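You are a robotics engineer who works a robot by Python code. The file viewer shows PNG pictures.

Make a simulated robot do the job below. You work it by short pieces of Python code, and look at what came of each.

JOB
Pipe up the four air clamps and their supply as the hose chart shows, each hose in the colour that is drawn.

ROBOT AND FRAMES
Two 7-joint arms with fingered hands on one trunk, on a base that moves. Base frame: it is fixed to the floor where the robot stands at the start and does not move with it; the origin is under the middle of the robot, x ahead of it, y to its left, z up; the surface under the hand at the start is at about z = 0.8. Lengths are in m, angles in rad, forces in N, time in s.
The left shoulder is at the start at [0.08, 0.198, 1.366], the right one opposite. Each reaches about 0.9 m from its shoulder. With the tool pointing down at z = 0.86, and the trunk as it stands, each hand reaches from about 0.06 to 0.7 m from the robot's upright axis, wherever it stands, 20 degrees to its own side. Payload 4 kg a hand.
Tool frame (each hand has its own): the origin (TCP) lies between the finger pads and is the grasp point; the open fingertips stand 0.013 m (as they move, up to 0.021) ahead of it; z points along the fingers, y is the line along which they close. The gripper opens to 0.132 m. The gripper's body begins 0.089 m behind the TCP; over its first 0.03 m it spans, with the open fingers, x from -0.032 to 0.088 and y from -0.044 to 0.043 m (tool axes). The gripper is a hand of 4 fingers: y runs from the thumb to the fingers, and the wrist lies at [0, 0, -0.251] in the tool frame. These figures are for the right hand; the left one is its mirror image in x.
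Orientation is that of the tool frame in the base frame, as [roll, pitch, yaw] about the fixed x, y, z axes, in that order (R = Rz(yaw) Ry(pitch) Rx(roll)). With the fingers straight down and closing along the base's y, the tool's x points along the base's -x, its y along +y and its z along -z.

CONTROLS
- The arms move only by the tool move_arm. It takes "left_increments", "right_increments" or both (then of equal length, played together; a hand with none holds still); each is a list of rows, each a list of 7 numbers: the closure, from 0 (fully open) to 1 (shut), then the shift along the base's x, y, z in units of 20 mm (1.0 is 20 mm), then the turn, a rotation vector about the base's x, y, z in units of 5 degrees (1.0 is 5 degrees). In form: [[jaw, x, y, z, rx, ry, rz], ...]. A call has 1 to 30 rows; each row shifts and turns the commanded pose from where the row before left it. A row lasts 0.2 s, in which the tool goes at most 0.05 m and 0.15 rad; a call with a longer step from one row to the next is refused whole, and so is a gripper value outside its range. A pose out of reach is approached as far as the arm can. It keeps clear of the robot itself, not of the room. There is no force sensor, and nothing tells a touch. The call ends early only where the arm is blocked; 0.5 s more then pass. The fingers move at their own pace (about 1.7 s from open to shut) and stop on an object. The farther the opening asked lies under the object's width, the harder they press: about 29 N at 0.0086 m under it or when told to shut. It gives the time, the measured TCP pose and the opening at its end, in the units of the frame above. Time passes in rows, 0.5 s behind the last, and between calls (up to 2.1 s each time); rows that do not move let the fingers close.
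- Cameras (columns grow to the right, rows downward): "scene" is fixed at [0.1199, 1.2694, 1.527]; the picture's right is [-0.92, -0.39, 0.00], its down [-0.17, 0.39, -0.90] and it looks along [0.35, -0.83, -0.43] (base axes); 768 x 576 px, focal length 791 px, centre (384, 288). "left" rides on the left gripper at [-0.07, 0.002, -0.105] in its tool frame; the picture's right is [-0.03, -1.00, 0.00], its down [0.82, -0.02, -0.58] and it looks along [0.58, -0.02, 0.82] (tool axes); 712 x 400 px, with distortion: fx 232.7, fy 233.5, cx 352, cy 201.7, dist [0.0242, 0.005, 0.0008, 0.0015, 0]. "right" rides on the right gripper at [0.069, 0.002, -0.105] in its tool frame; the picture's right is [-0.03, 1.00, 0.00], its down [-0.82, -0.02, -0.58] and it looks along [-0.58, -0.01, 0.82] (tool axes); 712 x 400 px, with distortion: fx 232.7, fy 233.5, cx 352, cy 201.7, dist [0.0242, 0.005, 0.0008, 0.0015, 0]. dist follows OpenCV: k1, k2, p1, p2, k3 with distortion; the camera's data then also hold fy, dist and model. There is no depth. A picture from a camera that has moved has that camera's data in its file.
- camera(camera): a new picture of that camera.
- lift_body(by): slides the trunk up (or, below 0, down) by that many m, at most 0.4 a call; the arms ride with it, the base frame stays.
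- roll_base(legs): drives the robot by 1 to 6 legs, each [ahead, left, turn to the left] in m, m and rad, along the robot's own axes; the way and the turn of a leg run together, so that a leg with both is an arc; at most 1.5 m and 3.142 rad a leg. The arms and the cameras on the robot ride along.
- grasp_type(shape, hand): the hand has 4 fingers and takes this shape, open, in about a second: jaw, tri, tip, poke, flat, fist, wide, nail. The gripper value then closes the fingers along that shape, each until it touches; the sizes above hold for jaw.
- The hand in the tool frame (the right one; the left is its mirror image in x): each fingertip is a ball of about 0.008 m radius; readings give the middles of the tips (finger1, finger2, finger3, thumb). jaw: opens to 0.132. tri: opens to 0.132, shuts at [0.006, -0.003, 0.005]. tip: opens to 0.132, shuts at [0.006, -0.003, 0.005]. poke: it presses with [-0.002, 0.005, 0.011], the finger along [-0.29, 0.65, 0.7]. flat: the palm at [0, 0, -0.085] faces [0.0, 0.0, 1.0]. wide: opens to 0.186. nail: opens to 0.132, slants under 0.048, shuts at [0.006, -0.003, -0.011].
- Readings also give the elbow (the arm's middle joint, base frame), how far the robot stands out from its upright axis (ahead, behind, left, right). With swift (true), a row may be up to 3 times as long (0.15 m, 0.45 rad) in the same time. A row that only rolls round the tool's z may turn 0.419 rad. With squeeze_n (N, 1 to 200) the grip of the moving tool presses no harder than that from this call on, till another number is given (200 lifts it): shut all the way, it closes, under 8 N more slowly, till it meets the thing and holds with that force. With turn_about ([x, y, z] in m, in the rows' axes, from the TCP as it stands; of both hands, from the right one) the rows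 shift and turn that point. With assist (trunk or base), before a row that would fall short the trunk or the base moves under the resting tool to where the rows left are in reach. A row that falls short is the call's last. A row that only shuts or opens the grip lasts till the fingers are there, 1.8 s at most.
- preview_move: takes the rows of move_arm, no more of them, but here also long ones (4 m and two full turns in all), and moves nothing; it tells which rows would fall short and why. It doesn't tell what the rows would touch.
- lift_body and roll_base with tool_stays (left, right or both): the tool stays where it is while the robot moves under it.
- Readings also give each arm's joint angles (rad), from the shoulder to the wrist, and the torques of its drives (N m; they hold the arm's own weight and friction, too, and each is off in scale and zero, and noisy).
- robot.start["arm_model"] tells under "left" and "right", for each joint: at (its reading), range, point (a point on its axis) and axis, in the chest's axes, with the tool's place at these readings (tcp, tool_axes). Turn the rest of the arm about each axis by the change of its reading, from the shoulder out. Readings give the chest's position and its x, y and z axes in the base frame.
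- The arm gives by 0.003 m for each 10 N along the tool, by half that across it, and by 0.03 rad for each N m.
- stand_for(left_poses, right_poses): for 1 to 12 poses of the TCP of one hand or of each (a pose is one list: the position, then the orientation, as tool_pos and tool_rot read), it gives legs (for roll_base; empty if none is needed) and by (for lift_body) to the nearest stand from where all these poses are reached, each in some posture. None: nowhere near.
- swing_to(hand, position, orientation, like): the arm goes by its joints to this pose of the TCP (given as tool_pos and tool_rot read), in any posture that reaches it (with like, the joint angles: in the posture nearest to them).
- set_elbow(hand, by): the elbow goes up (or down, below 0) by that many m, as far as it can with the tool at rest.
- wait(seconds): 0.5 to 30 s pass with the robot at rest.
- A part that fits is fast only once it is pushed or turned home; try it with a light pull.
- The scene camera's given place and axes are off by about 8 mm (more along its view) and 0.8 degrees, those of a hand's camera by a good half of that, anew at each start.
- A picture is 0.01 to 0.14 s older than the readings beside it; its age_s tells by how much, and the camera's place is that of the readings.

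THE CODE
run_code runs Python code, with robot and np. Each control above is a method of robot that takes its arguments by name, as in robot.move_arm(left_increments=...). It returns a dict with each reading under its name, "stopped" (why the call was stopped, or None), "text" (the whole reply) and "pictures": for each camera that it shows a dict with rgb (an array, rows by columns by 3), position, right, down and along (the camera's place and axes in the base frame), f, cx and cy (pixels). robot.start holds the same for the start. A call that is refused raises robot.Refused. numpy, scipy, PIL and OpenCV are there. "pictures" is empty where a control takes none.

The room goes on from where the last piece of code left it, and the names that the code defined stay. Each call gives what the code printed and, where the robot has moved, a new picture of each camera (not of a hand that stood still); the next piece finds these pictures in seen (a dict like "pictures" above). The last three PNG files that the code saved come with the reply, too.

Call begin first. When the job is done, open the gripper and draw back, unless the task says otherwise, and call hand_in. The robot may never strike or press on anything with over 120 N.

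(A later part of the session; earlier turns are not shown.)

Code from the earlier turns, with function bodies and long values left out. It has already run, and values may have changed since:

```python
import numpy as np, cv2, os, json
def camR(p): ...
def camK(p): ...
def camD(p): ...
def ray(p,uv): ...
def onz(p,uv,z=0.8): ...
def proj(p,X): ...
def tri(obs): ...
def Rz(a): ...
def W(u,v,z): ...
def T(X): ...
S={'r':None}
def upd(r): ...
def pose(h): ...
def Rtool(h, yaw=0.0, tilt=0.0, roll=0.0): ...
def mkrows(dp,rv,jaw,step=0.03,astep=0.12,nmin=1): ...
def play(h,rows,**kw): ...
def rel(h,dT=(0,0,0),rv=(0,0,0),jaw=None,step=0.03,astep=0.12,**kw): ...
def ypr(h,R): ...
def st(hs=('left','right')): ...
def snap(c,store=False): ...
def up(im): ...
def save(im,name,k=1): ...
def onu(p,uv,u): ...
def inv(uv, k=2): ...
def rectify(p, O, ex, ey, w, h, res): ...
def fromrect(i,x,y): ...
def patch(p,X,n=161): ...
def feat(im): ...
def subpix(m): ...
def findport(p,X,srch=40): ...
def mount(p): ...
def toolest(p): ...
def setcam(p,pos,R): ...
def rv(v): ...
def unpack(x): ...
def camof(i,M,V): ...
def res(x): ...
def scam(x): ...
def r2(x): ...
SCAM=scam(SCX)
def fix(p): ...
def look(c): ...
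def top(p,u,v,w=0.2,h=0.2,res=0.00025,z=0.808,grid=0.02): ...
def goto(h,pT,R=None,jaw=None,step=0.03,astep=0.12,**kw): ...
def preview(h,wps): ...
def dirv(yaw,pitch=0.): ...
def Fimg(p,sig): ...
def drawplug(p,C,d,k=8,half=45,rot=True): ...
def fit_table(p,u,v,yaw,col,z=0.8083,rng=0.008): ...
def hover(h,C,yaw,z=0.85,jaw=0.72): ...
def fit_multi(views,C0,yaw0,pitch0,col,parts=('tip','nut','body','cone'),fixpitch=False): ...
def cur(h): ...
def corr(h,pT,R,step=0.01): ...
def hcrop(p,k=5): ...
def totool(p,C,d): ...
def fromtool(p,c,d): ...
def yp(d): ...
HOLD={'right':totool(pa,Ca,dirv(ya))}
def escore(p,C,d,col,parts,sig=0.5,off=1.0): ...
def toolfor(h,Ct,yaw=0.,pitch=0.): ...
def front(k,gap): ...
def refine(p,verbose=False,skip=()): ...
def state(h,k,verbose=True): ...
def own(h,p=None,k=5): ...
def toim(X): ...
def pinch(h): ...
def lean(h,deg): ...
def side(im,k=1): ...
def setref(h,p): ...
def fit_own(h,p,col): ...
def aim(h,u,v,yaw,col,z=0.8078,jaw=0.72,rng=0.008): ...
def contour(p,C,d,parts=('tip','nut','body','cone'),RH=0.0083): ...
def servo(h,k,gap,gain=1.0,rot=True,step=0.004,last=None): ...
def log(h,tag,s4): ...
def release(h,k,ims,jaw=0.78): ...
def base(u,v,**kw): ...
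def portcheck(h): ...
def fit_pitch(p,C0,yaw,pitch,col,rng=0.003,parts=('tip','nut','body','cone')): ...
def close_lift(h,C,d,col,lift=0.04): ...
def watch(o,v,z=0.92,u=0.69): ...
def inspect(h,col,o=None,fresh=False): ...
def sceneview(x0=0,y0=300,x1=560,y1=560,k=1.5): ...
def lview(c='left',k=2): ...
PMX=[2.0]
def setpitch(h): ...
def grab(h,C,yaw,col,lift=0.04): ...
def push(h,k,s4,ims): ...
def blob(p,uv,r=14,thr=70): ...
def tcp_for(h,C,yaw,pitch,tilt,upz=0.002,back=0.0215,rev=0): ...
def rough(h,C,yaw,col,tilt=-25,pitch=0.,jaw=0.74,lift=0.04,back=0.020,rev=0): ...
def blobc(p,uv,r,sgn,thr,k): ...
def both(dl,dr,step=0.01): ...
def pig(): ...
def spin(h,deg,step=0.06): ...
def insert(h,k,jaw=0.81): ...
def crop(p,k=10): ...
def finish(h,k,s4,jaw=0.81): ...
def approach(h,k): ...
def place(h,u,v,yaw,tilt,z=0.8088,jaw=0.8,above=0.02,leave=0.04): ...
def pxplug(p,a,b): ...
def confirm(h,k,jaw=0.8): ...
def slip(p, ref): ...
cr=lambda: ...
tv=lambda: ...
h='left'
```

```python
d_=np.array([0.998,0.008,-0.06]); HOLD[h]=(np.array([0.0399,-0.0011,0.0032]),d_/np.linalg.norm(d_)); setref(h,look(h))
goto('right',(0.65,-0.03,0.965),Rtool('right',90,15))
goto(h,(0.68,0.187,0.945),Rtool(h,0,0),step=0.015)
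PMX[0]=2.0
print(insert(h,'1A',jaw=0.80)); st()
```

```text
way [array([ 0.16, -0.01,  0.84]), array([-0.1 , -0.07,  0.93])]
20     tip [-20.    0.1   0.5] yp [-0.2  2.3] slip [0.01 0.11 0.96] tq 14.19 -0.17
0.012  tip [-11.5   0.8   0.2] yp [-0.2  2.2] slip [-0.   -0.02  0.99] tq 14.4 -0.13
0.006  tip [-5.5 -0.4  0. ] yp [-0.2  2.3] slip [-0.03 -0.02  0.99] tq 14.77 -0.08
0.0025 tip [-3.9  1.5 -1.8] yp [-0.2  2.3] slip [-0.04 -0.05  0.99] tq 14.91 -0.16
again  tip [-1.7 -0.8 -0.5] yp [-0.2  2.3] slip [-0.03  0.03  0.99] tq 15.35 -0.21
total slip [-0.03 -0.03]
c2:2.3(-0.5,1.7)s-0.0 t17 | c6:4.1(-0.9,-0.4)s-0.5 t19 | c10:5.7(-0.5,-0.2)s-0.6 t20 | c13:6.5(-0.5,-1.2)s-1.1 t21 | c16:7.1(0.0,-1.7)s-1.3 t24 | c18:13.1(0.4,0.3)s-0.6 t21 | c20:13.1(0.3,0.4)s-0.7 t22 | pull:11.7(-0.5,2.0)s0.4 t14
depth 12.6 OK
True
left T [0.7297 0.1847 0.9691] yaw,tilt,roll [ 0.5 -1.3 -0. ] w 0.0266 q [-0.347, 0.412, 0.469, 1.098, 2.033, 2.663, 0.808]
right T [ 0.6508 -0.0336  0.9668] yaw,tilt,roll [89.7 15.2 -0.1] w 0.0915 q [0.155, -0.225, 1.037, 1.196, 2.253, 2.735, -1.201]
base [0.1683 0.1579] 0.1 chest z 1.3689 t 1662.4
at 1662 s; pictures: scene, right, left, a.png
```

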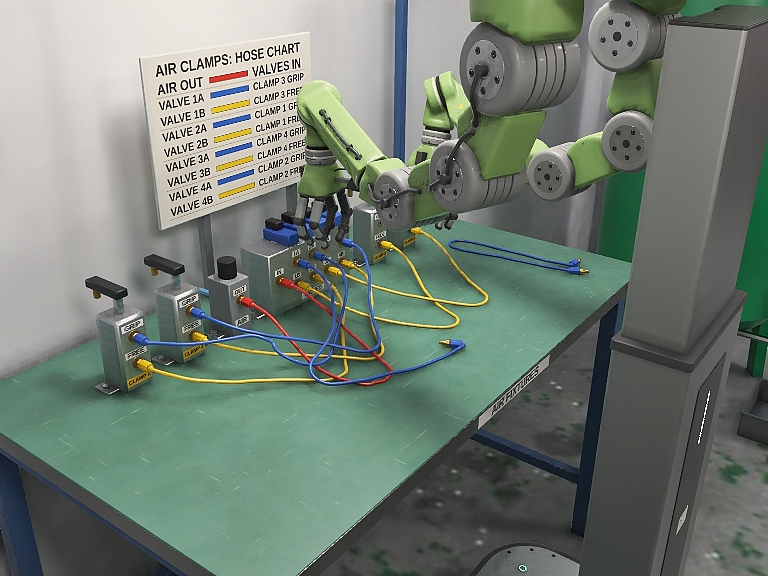

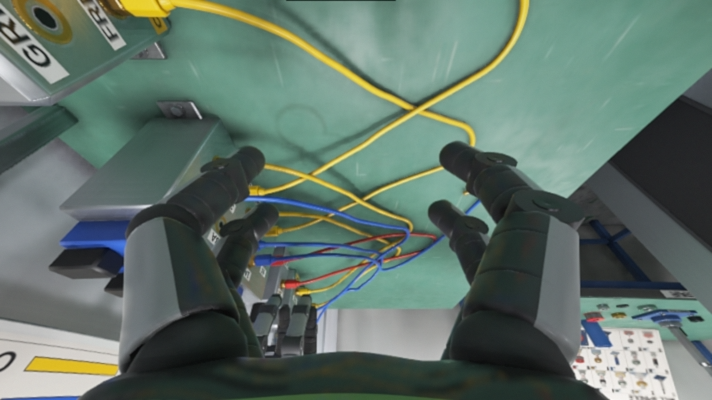

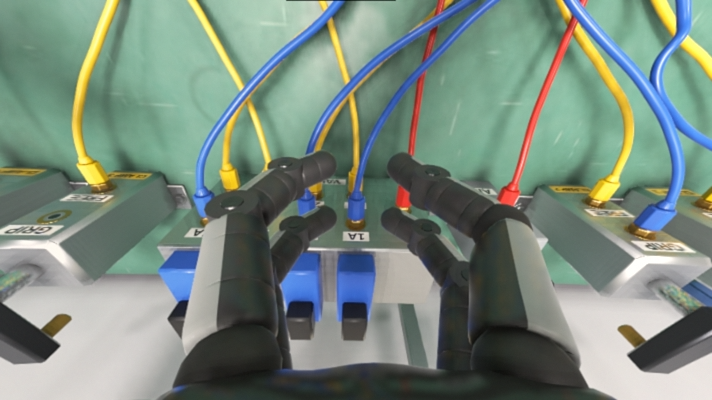

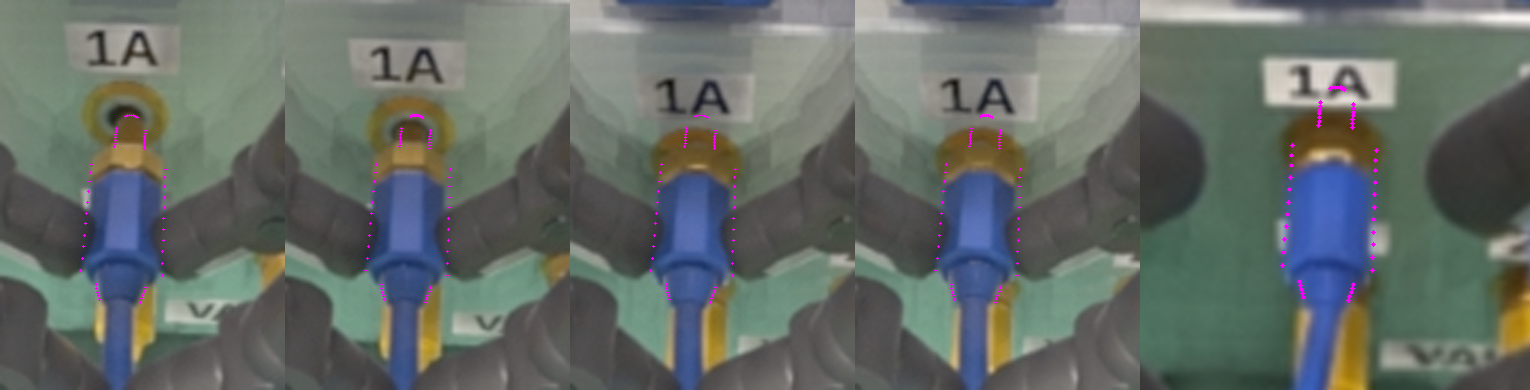

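```python
goto('left',(0.65,0.28,0.98),Rtool('left',0,8),jaw=0.3)
goto('right',(0.63,0.0,0.98),Rtool('right',20,10),jaw=0.74)
u_,v_,y_=pxplug(SCAM,(445,342),(463,345)); print(u_,v_,y_)
base(0.0,0.18)
h='right'
goto(h,(u_-0.04,v_,0.88),Rtool(h,y_,0)); upd(robot.wait(seconds=0.5))
p=look(h); save(top(p,u_-0.01,v_+0.02,0.24,0.18,0.00025),'a.png'); st()
```

```text
0.47138702341976785 0.14552830486253593 18.012990831036902
base [0.0042 0.1856] 0.3
left T [0.4791 0.3018 0.982 ] yaw,tilt,roll [-0.1  7.8  0. ] w 0.0901 q [-0.216, -0.199, 0.819, 1.513, 1.995, 2.662, 0.653]
right T [0.4352 0.1474 0.8772] yaw,tilt,roll [18.  -0.1  0.2] w 0.0318 q [-0.422, -0.012, 0.346, 1.566, 2.21, 2.436, 0.745]
base [0.0043 0.1856] 0.3 chest z 1.3804 t 1670.9
at 1671 s; pictures: scene, right, left, a.png
```

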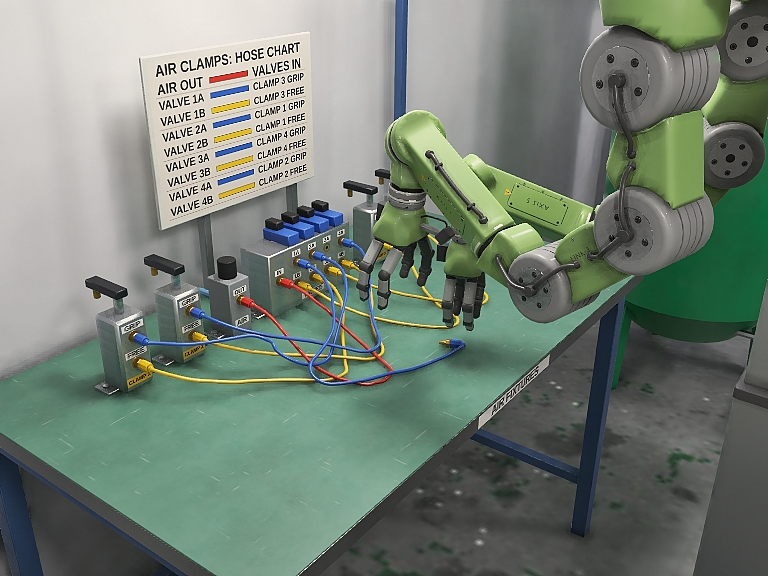

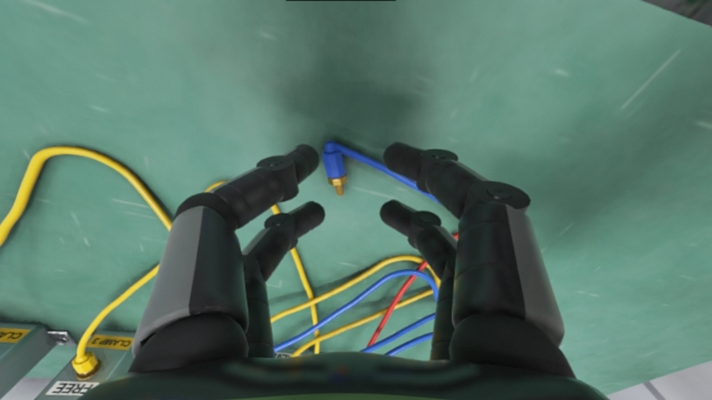

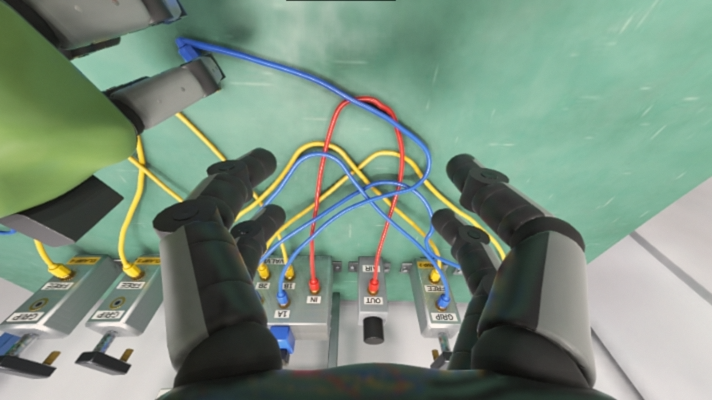

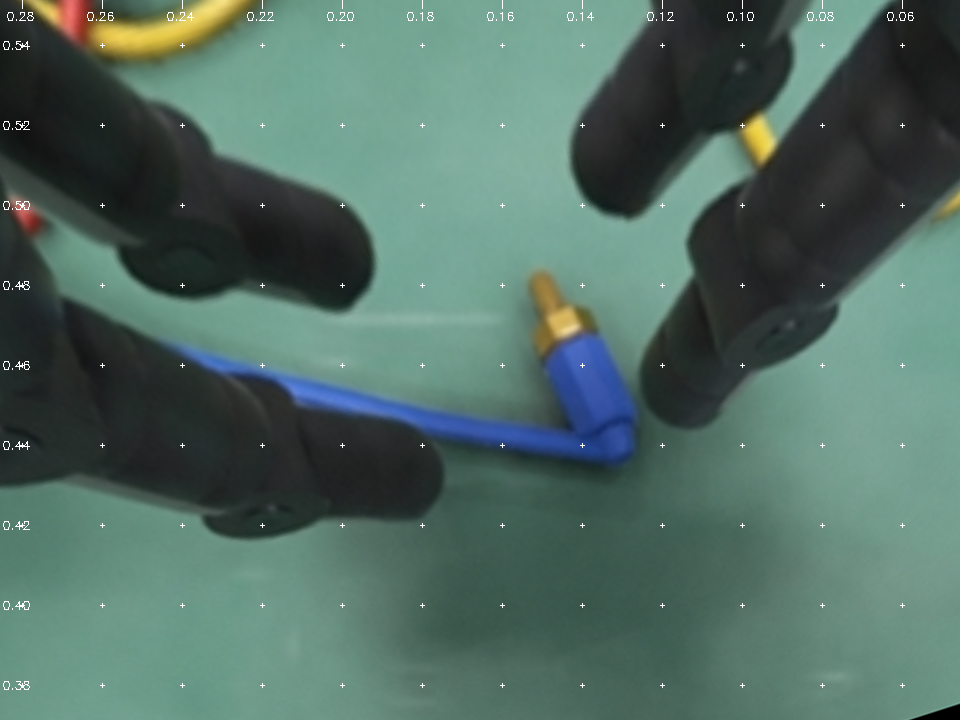

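```python
goto('left',(0.50,0.42,0.98),Rtool('left',0,8),jaw=0.3)
C,yw,s_=fit_table(p,0.472,0.146,25,'b',rng=0.006); print(C,yw,s_)
base(0.0,0.28,tool_stays='right')
im=rough(h,C,yw,'b',tilt=-20,jaw=0.82,lift=0.02,back=0.011); save(im,'a.png'); st(h)
```

```text
[0.4706 0.1456 0.8083] 24.94112908990996 0.386294955192281
base [-0.0022  0.2789] 0.1
fit [0.4696 0.1461 0.8083] 24.4 0.46
at [0.4438 0.134  0.8216] want [0.4458 0.1353 0.8202]
[[0.0176, 0.0064, 0.0057], [-0.0182, 0.0115, 0.0051], [-0.0177, -0.0128, 0.004], [0.0177, -0.0036, 0.0048]]
right T [0.4428 0.1339 0.8406] yaw,tilt,roll [ 24.3 -20.2   0.4] w 0.0 q [-0.194, 0.159, 0.396, 1.115, 1.913, 2.698, 0.173]
base [-0.0022  0.2789] 0.1 chest z 1.3717 t 1684.3
at 1684 s; pictures: scene, right, left, a.png
```

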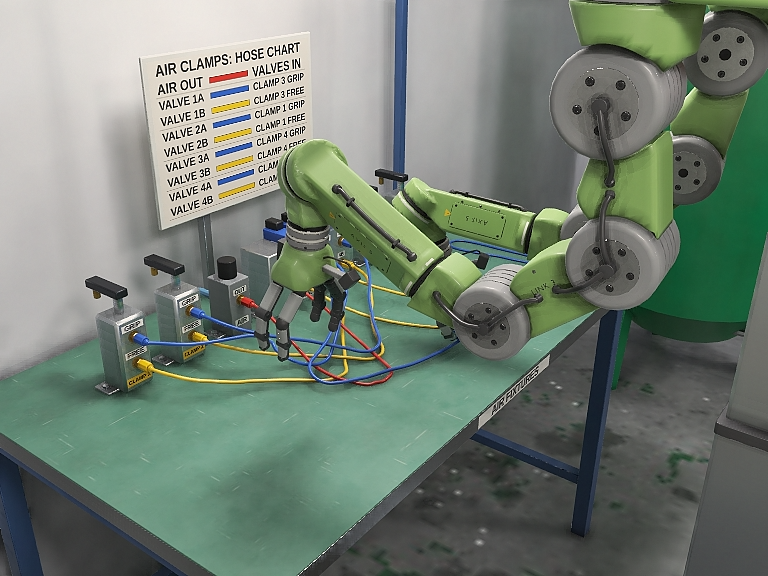

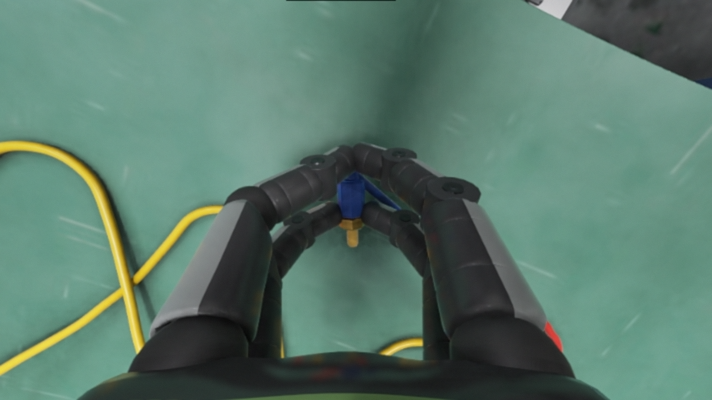

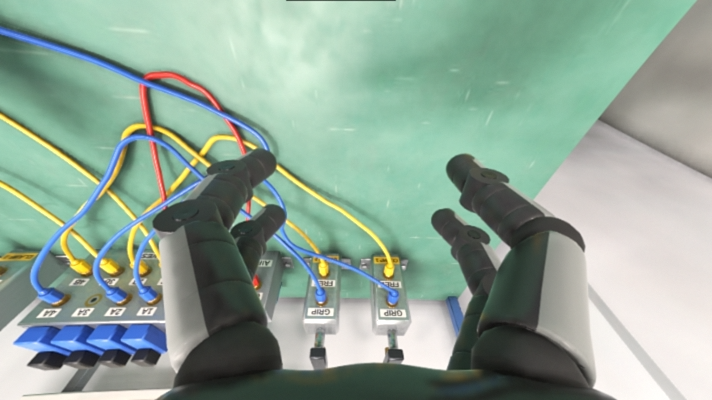

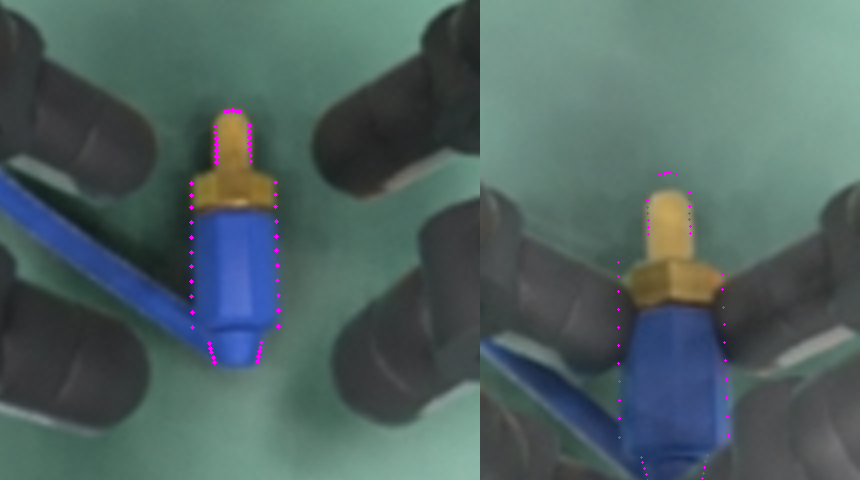

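```python
goto(h,(0.42,0.06,0.86),Rtool(h,-20,-16),step=0.012,astep=0.08)
goto(h,(0.41,0.0,0.86),Rtool(h,-65,-14),step=0.012,astep=0.08)
goto('left',(0.50,0.32,0.95),Rtool('left',-75,15),jaw=0.0)
base(0.0,0.17); upd(robot.wait(seconds=0.5))
save(side(look('left')['rgb'][150:370,230:490][::-1,::-1],4),'a.png'); st()
```

```text
base [-0.0021  0.1738] -0.1
left T [0.5009 0.2123 0.9516] yaw,tilt,roll [-75.   15.   -0.1] w 0.131 q [-0.225, 0.007, 0.59, 1.44, 2.443, 2.445, -0.365]
right T [ 0.4128 -0.1092  0.8585] yaw,tilt,roll [-64.8 -14.1   0.1] w 0.0 q [0.367, -0.045, 0.365, 1.508, 2.22, 2.655, 1.29]
base [-0.0021  0.1741] -0.1 chest z 1.3772 t 1694.5
at 1695 s; pictures: scene, right, left, a.png
```

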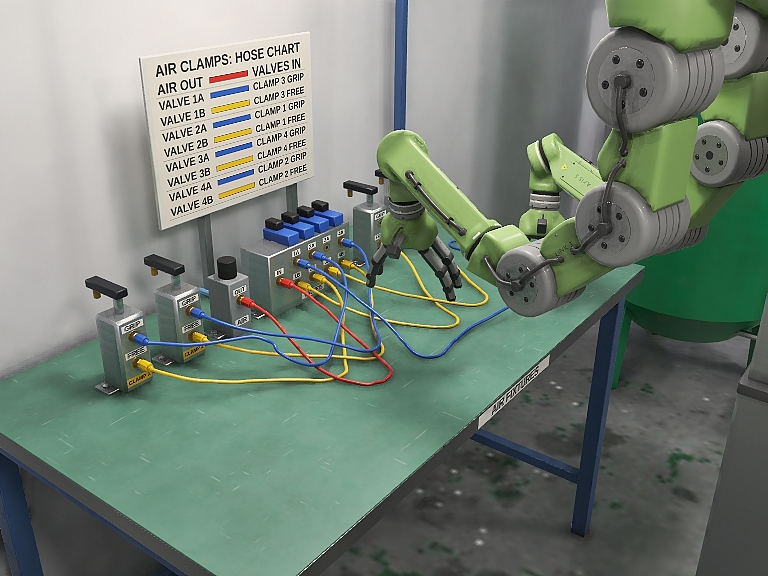

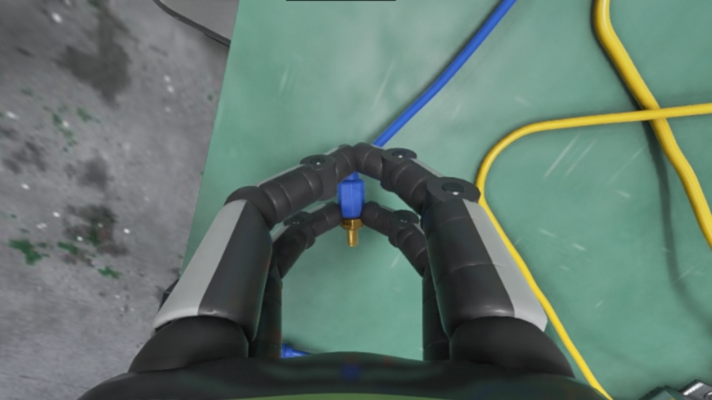

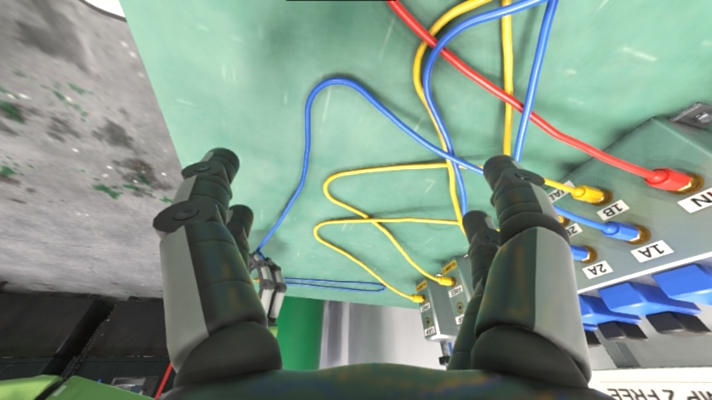

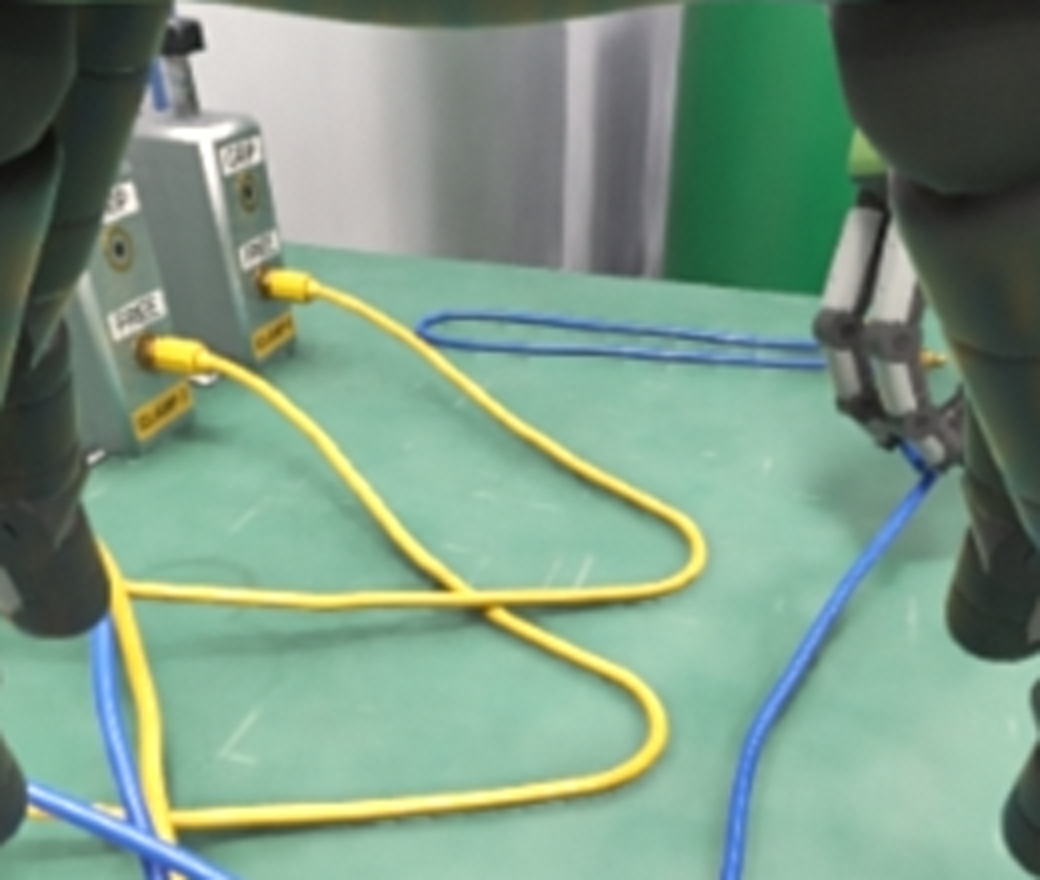

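```python
goto('left',(0.52,0.24,0.98),Rtool('left',-30,10),jaw=0.3)
place(h,0.415,-0.15,-98,-14,z=0.8090,jaw=0.76,above=0.02)
p=look(h); save(top(p,0.42,-0.14,0.2,0.16,0.00025),'a.png'); st(h)
```

```text
set down at [ 0.4196 -0.1205  0.8222] want [ 0.4189 -0.1204  0.8222] [-1.13, 7.76, 7.75, 5.87, 0.36, 0.21, 0.0]
right T [ 0.4192 -0.1206  0.8625] yaw,tilt,roll [-98.  -13.9  -0. ] w 0.0317 q [0.435, -0.031, 0.229, 1.695, 2.367, 2.55, 1.909]
base [-0.0021  0.1741] -0.1 chest z 1.3699 t 1703.3
at 1703 s; pictures: scene, right, left, a.png
```

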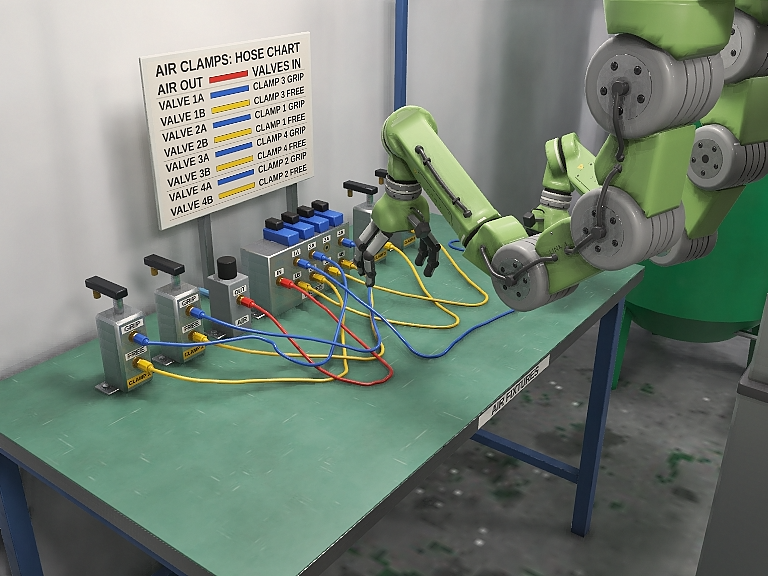

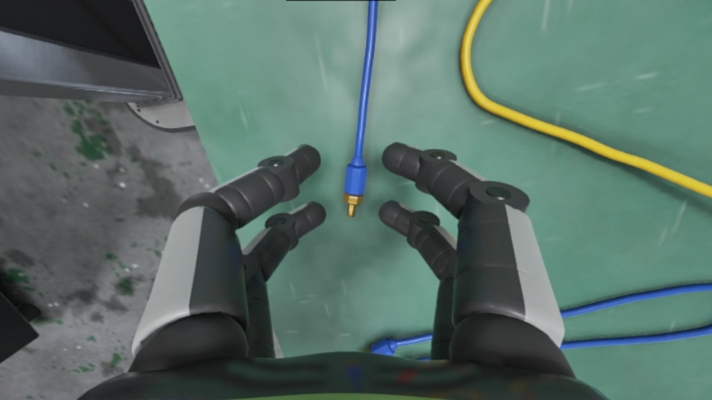

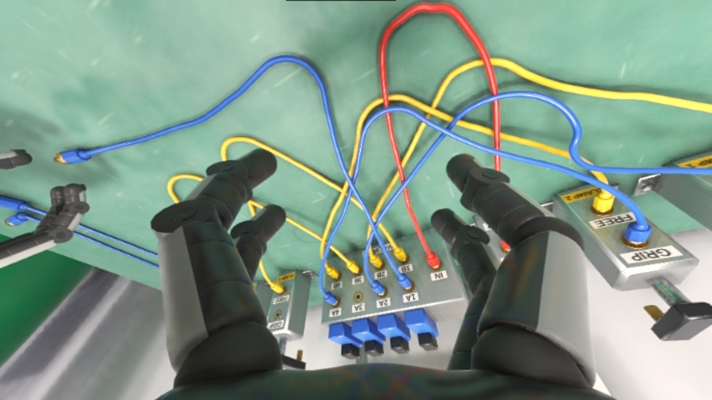

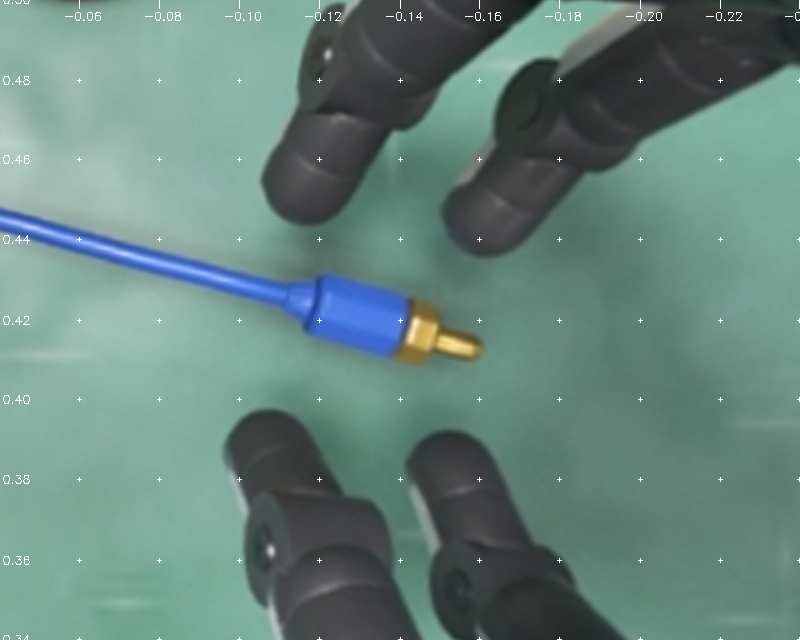

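```python
C,yw,s_,im1=aim(h,0.416,-0.147,-104,'b',jaw=0.74)
save(im1,'b.png'); assert s_>0.28
im2=grab(h,C,yw,'b'); save(im2,'c.png')
goto(h,(0.45,-0.10,0.91),Rtool(h,-75,0),step=0.02)
goto(h,(0.49,0.02,0.94),Rtool(h,-45,0),step=0.02)
goto('left',(0.47,0.30,0.99),Rtool('left',-30,10))
base(0.167,0.0)
goto(h,(0.665,-0.15,0.945),Rtool(h,0,0),step=0.02)
watch('left',-0.15,z=0.925,u=0.69)
HB=HOLD[h]
save(inspect(h,'b'),'a.png'); st()
```

```text
fit [ 0.4149 -0.1471  0.8078] -105.9 0.39
fit [ 0.4144 -0.148   0.8078] -105.8 0.37
grasp at [ 0.427  -0.1074  0.815 ] want [ 0.4255 -0.1091]
hold (array([-0.0405, -0.0001,  0.0048]), array([-0.9997, -0.0081, -0.022 ])) 0.26 [[0.0179, 0.0065, 0.0019], [-0.0184, 0.0112, 0.0039], [-0.0182, -0.0129, 0.0033], [0.0185, -0.0089, 0.003]]
base [ 0.1621 -0.0015] 0.1
inspect: tip change mm [ 0.6  0.  -0.2] yaw,pitch [-0.5  1. ] -> -0.5 -1.0 score 0.41 slip [-0.04  0.05  0.88]
hold (array([-0.0411, -0.    ,  0.0046]), array([-0.9999, -0.0083,  0.0132]))
left T [ 0.69   -0.0088  0.925 ] yaw,tilt,roll [-90.3  15.1  -0. ] w 0.0906 q [-0.302, 0.211, 0.475, 1.225, 2.562, 2.299, -0.468]
right T [ 0.6617 -0.1494  0.9445] yaw,tilt,roll [-0.  -0.2  0. ] w 0.0131 q [-0.117, -0.012, 0.695, 1.339, 1.972, 2.726, 0.518]
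base [ 0.162  -0.0015] 0.1 chest z 1.3707 t 1723.8
at 1724 s; pictures: scene, right, left, b.png, c.png, a.png
```

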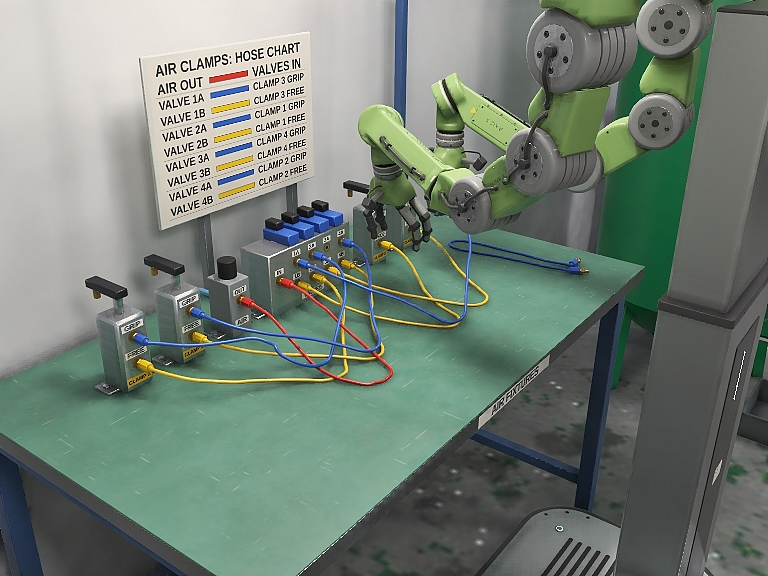

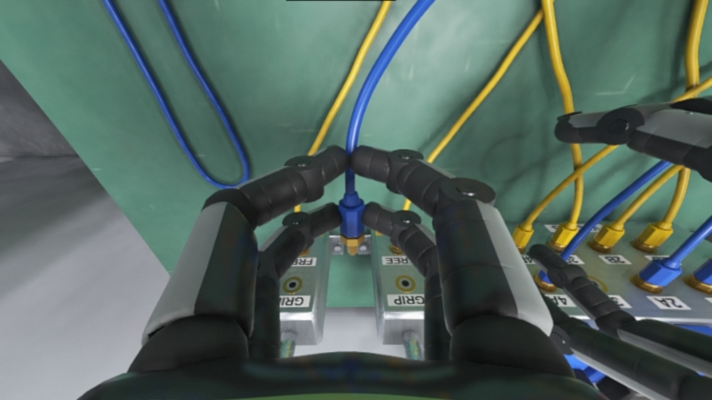

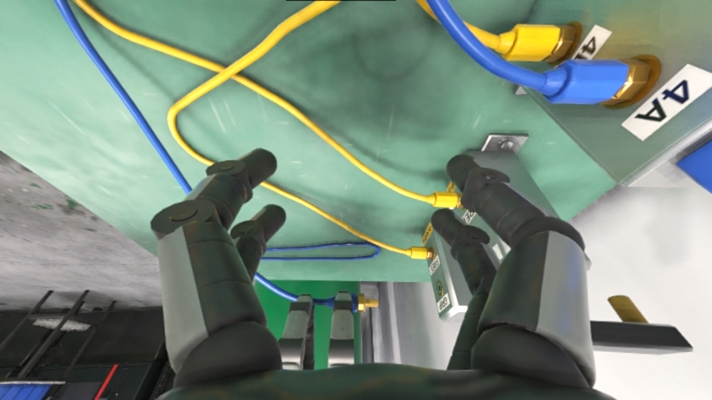

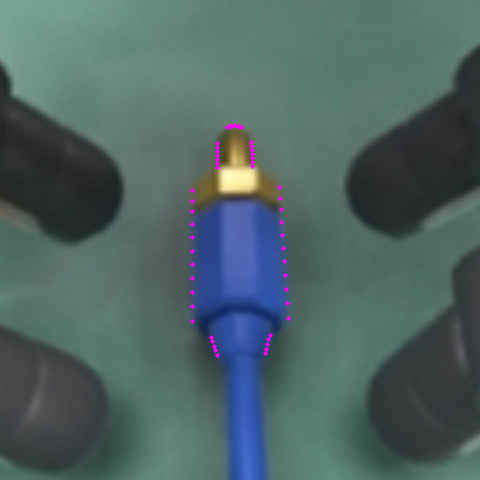

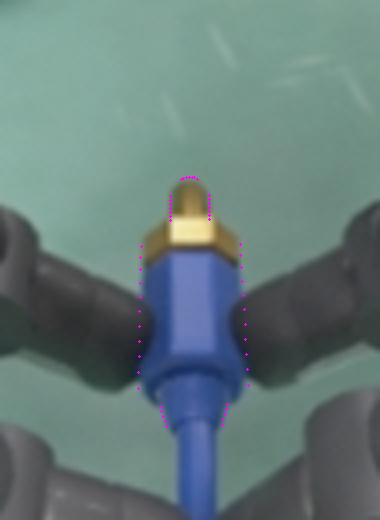

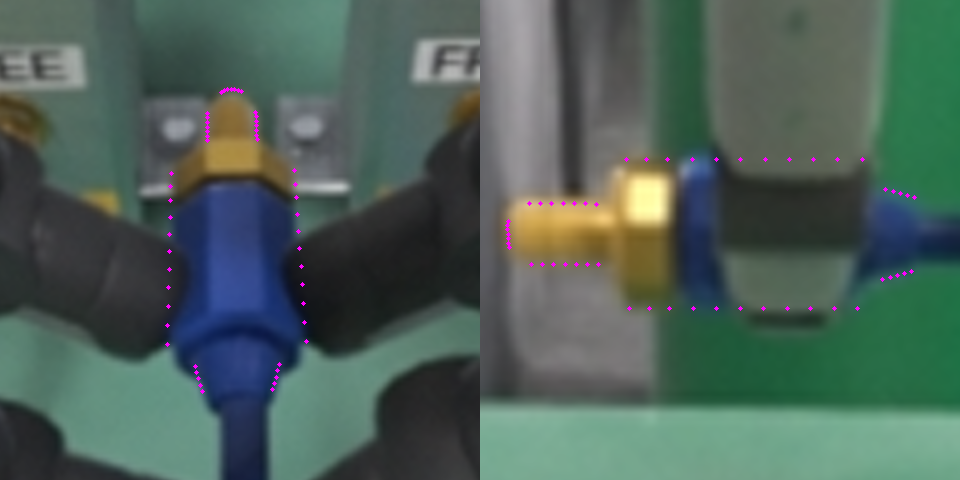

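```python
rel('left',(-0.02,0.0,0.04)); goto('left',(0.64,0.13,0.975),Rtool('left',-90,15))
d_=np.array([-0.9999,-0.0083,0.002]); HOLD[h]=(np.array([-0.0410,0.0,0.0045]),d_/np.linalg.norm(d_)); setref(h,look(h))
PMX[0]=1.0
print(insert(h,'C3G',jaw=0.78)); st()
```

```text
way [array([-0.35,  0.01,  0.95]), array([ 0.  , -0.08,  0.99])]
20     tip [-20.2  -0.1   0.6] yp [0.  0.6] slip [0.01 0.03 1.  ] tq 13.76 -0.12
0.012  tip [-12.1  -1.2   1.4] yp [-0.   0.6] slip [-0.    0.02  1.  ] tq 15.08 -0.13
0.006  tip [-6.4 -0.3 -0.3] yp [-0.   0.6] slip [ 0.01 -0.    1.  ] tq 14.28 -0.11
0.0025 tip [-2.3 -0.  -0.3] yp [-0.   0.7] slip [ 0.   -0.01  1.  ] tq 14.47 0.02
total slip [-0.33 -0.03]
c2:1.9(0.3,0.1)s-0.0 t15 | c6:4.1(0.4,-0.4)s-0.2 t16 | c10:5.8(0.5,0.5)s-0.3 t18 | c13:7.8(-1.3,0.3)s-0.8 t19 | c16:10.3(0.1,-0.5)s-1.1 t22 | c18:11.3(0.2,-0.7)s-1.3 t23 | c20:14.9(0.0,-1.1)s-1.2 t20 | c22:15.1(0.3,-0.6)s-1.1 t22 | pull:14.1(0.0,0.6)s0.1 t12
depth 14.1 OK
True
left T [0.6404 0.1318 0.9737] yaw,tilt,roll [-90.3  15.2  -0. ] w 0.0906 q [0.0, -0.216, 1.012, 1.246, 2.257, 2.735, -1.052]
right T [ 0.7297 -0.0952  0.9692] yaw,tilt,roll [0.5 0.9 0.2] w 0.0279 q [-0.208, 0.368, 0.419, 1.253, 1.974, 2.723, 0.604]
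base [ 0.162  -0.0015] 0.1 chest z 1.3658 t 1744.8
at 1745 s; pictures: scene, right, left, a.png
```

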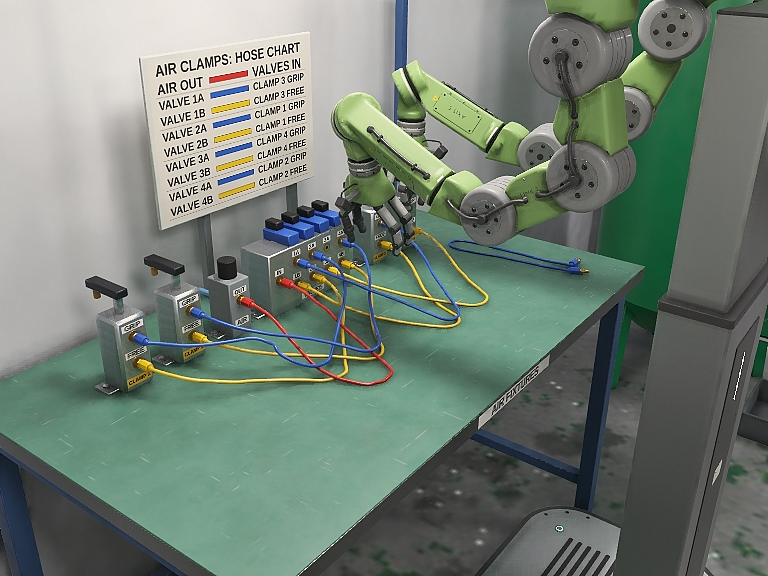

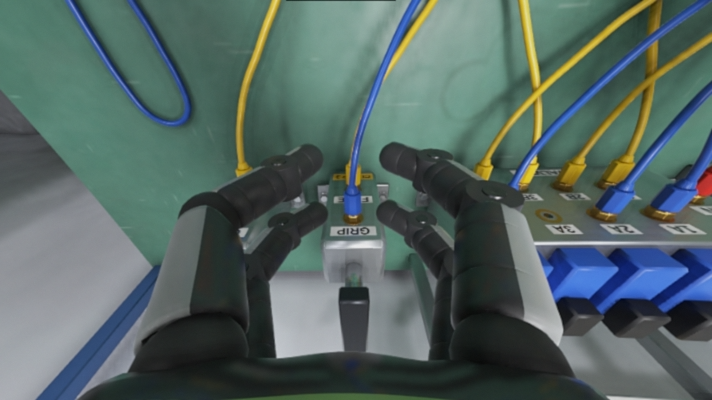

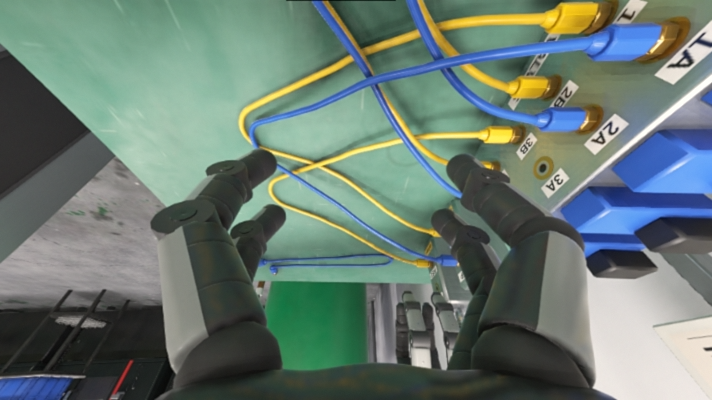

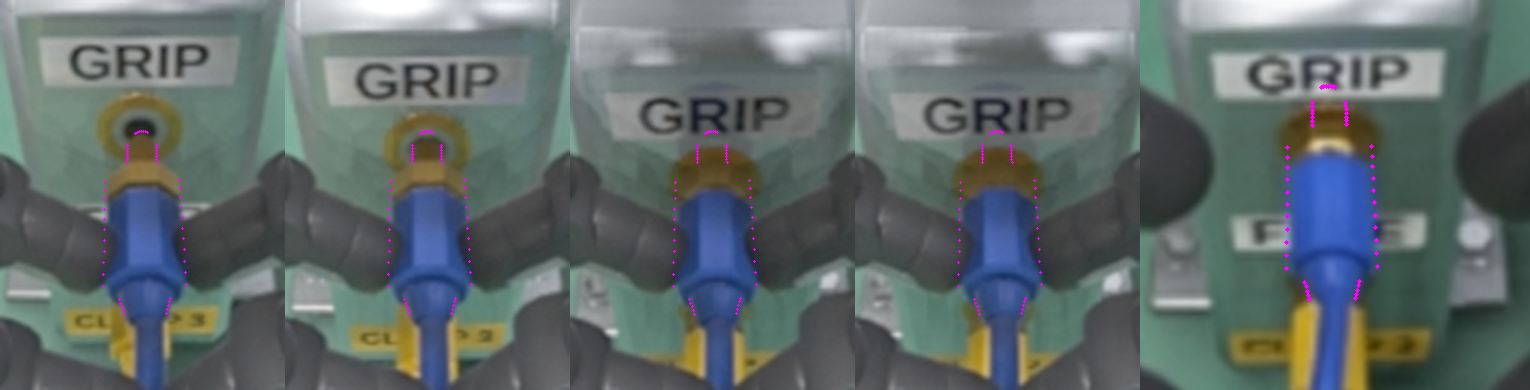

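```python
goto(h,(0.66,-0.13,0.98),Rtool(h,0,6))
goto('left',(0.62,0.20,0.99),Rtool('left',-40,12))
goto(h,(0.70,-0.30,0.93),Rtool(h,-50,0),jaw=0.7)
goto(h,(0.718,-0.30,0.865),Rtool(h,-90,0)); upd(robot.wait(seconds=0.5))
p=look(h); save(top(p,0.70,-0.30,0.16,0.14,0.0002,z=0.8035,grid=0.02),'a.png'); st(h)
```

```text
right T [ 0.7212 -0.3017  0.8631] yaw,tilt,roll [-90.    0.1   0.1] w 0.0382 q [0.213, 0.428, 0.068, 1.264, 2.374, 2.183, 2.166]
base [ 0.162  -0.0015] 0.1 chest z 1.3799 t 1753.1
at 1753 s; pictures: scene, right, left, a.png
```

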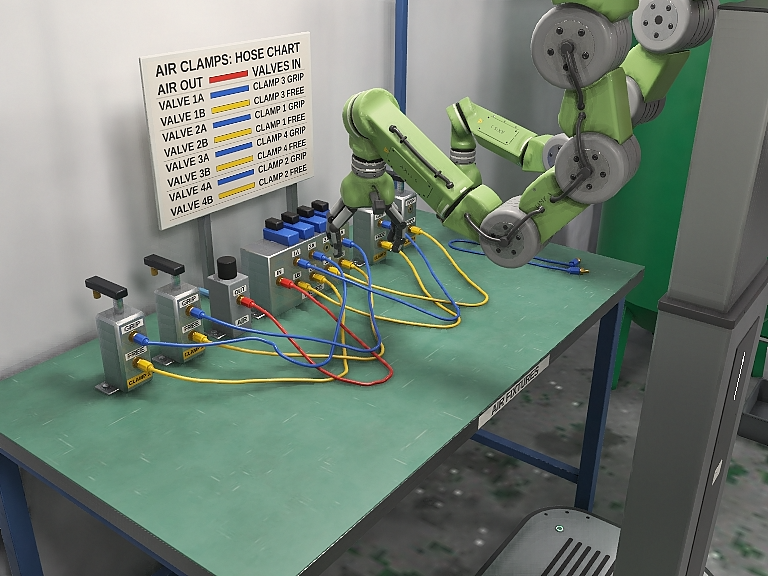

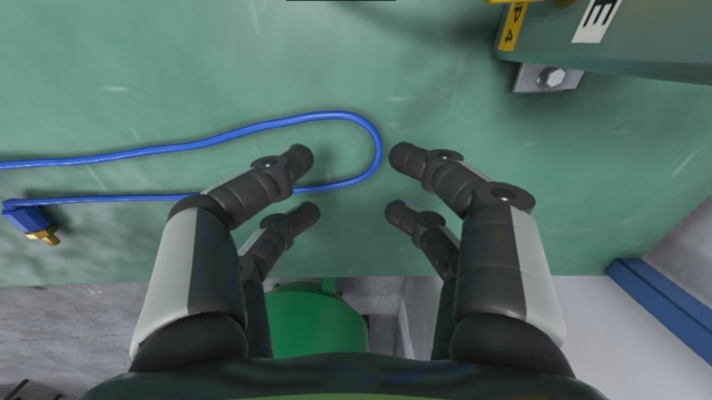

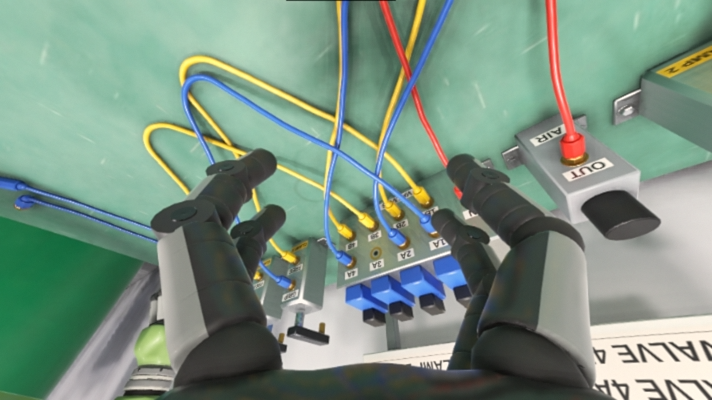

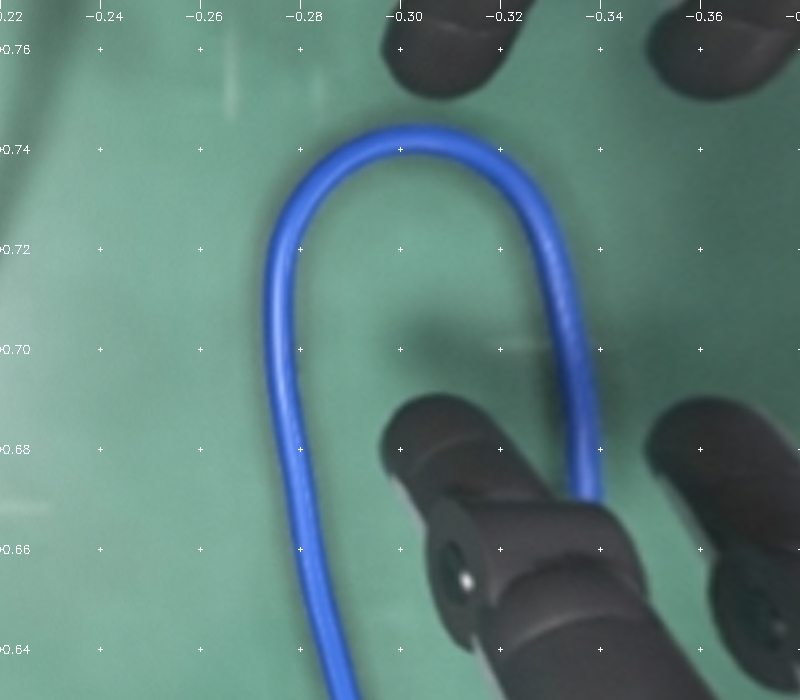

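```python
R=Rtool(h,-90,0)
rel(h,jaw=0.8)
corr(h,(0.7365,-0.3035,0.828),R); q,Rc,p=corr(h,(0.7365,-0.3035,0.8138),R,0.004); print(q)
if q[2]>0.8146: rel(h,(0,0,-0.0012))
rel(h,jaw=1.0,squeeze_n=10); upd(robot.wait(seconds=1.0)); print(T(pose(h)[0]),S['r'][h+'_fingertips'],S['r'][h+'_gripper_width'])
rel(h,(-0.002,0,0.04),step=0.006); print(S['r'][h+'_fingertips'],S['r'][h+'_gripper_width'])
save(sceneview(380,170,660,340,3),'a.png'); st(h)
```

```text
[ 0.7366 -0.3045  0.8147]
[ 0.7361 -0.3044  0.8166] [[0.0181, 0.0097, 0.0057], [-0.0188, 0.0061, 0.0068], [-0.0177, -0.0141, 0.0057], [0.0192, -0.0091, 0.0058]] 0.0
[[0.018, 0.0036, 0.0051], [-0.0181, 0.0021, 0.0033], [-0.0173, -0.0104, 0.0048], [0.0189, -0.0036, 0.0035]] 0.0
right T [ 0.7335 -0.304   0.8517] yaw,tilt,roll [-90.2  -0.1   0.1] w 0.0 q [0.213, 0.494, 0.024, 1.22, 2.396, 2.154, 2.185]
base [ 0.1619 -0.0015] 0.1 chest z 1.3654 t 1760.6
at 1761 s; pictures: scene, right, a.png
```

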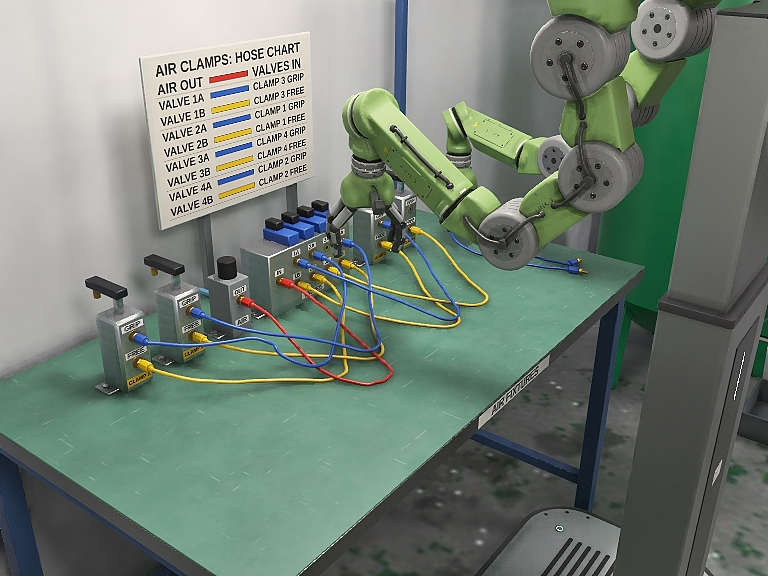

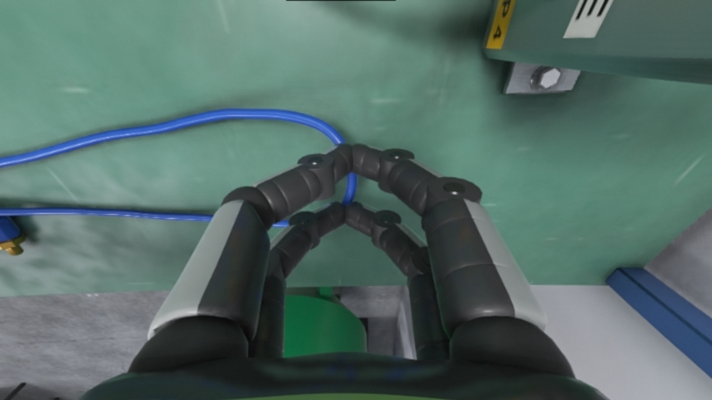

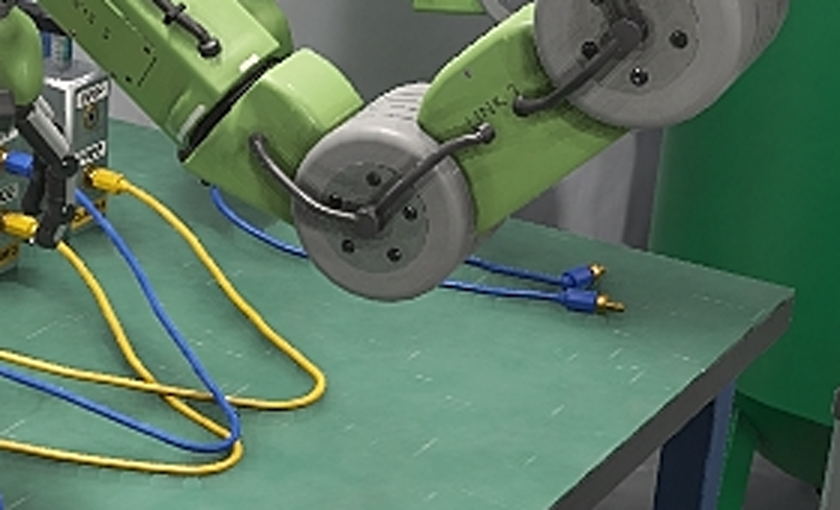

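```python
def arcp(a,r=0.285,z=0.92): return (0.435+r*np.cos(np.radians(a)),-0.327+r*np.sin(np.radians(a)),z)
goto(h,arcp(6,0.29,0.90),Rtool(h,-88,0),step=0.01)
goto(h,arcp(28),Rtool(h,-66,0),step=0.012,astep=0.08)
goto(h,arcp(50),Rtool(h,-44,0),step=0.012,astep=0.08)
i1=look(h)['rgb']
goto('left',(0.62,0.30,0.99),Rtool('left',-40,12))
base(0.0,0.05,tool_stays='right')
goto(h,arcp(72),Rtool(h,-22,0),step=0.012,astep=0.08)
goto(h,arcp(96,0.29,0.90),Rtool(h,2,0),step=0.012,astep=0.08)
save(i1,'b.png'); st(); print(S['r'][h+'_fingertips'])
```

```text
base [-0.0038  0.0474] -0.2
left T [0.4532 0.3512 0.9901] yaw,tilt,roll [-40.1  12.1  -0.1] w 0.0906 q [0.389, -0.297, 0.995, 1.436, 2.173, 2.73, -0.59]
right T [ 0.4068 -0.0385  0.8988] yaw,tilt,roll [ 2.1 -0.2 -0.2] w 0.0 q [-0.323, -0.169, 0.485, 1.686, 2.007, 2.681, 0.721]
base [-0.0037  0.0473] -0.2 chest z 1.3698 t 1778.2
[[0.018, 0.0036, 0.0051], [-0.0188, 0.0004, 0.0039], [-0.0179, -0.0083, 0.005], [0.0189, -0.0036, 0.0035]]
at 1778 s; pictures: scene, right, left, b.png
```

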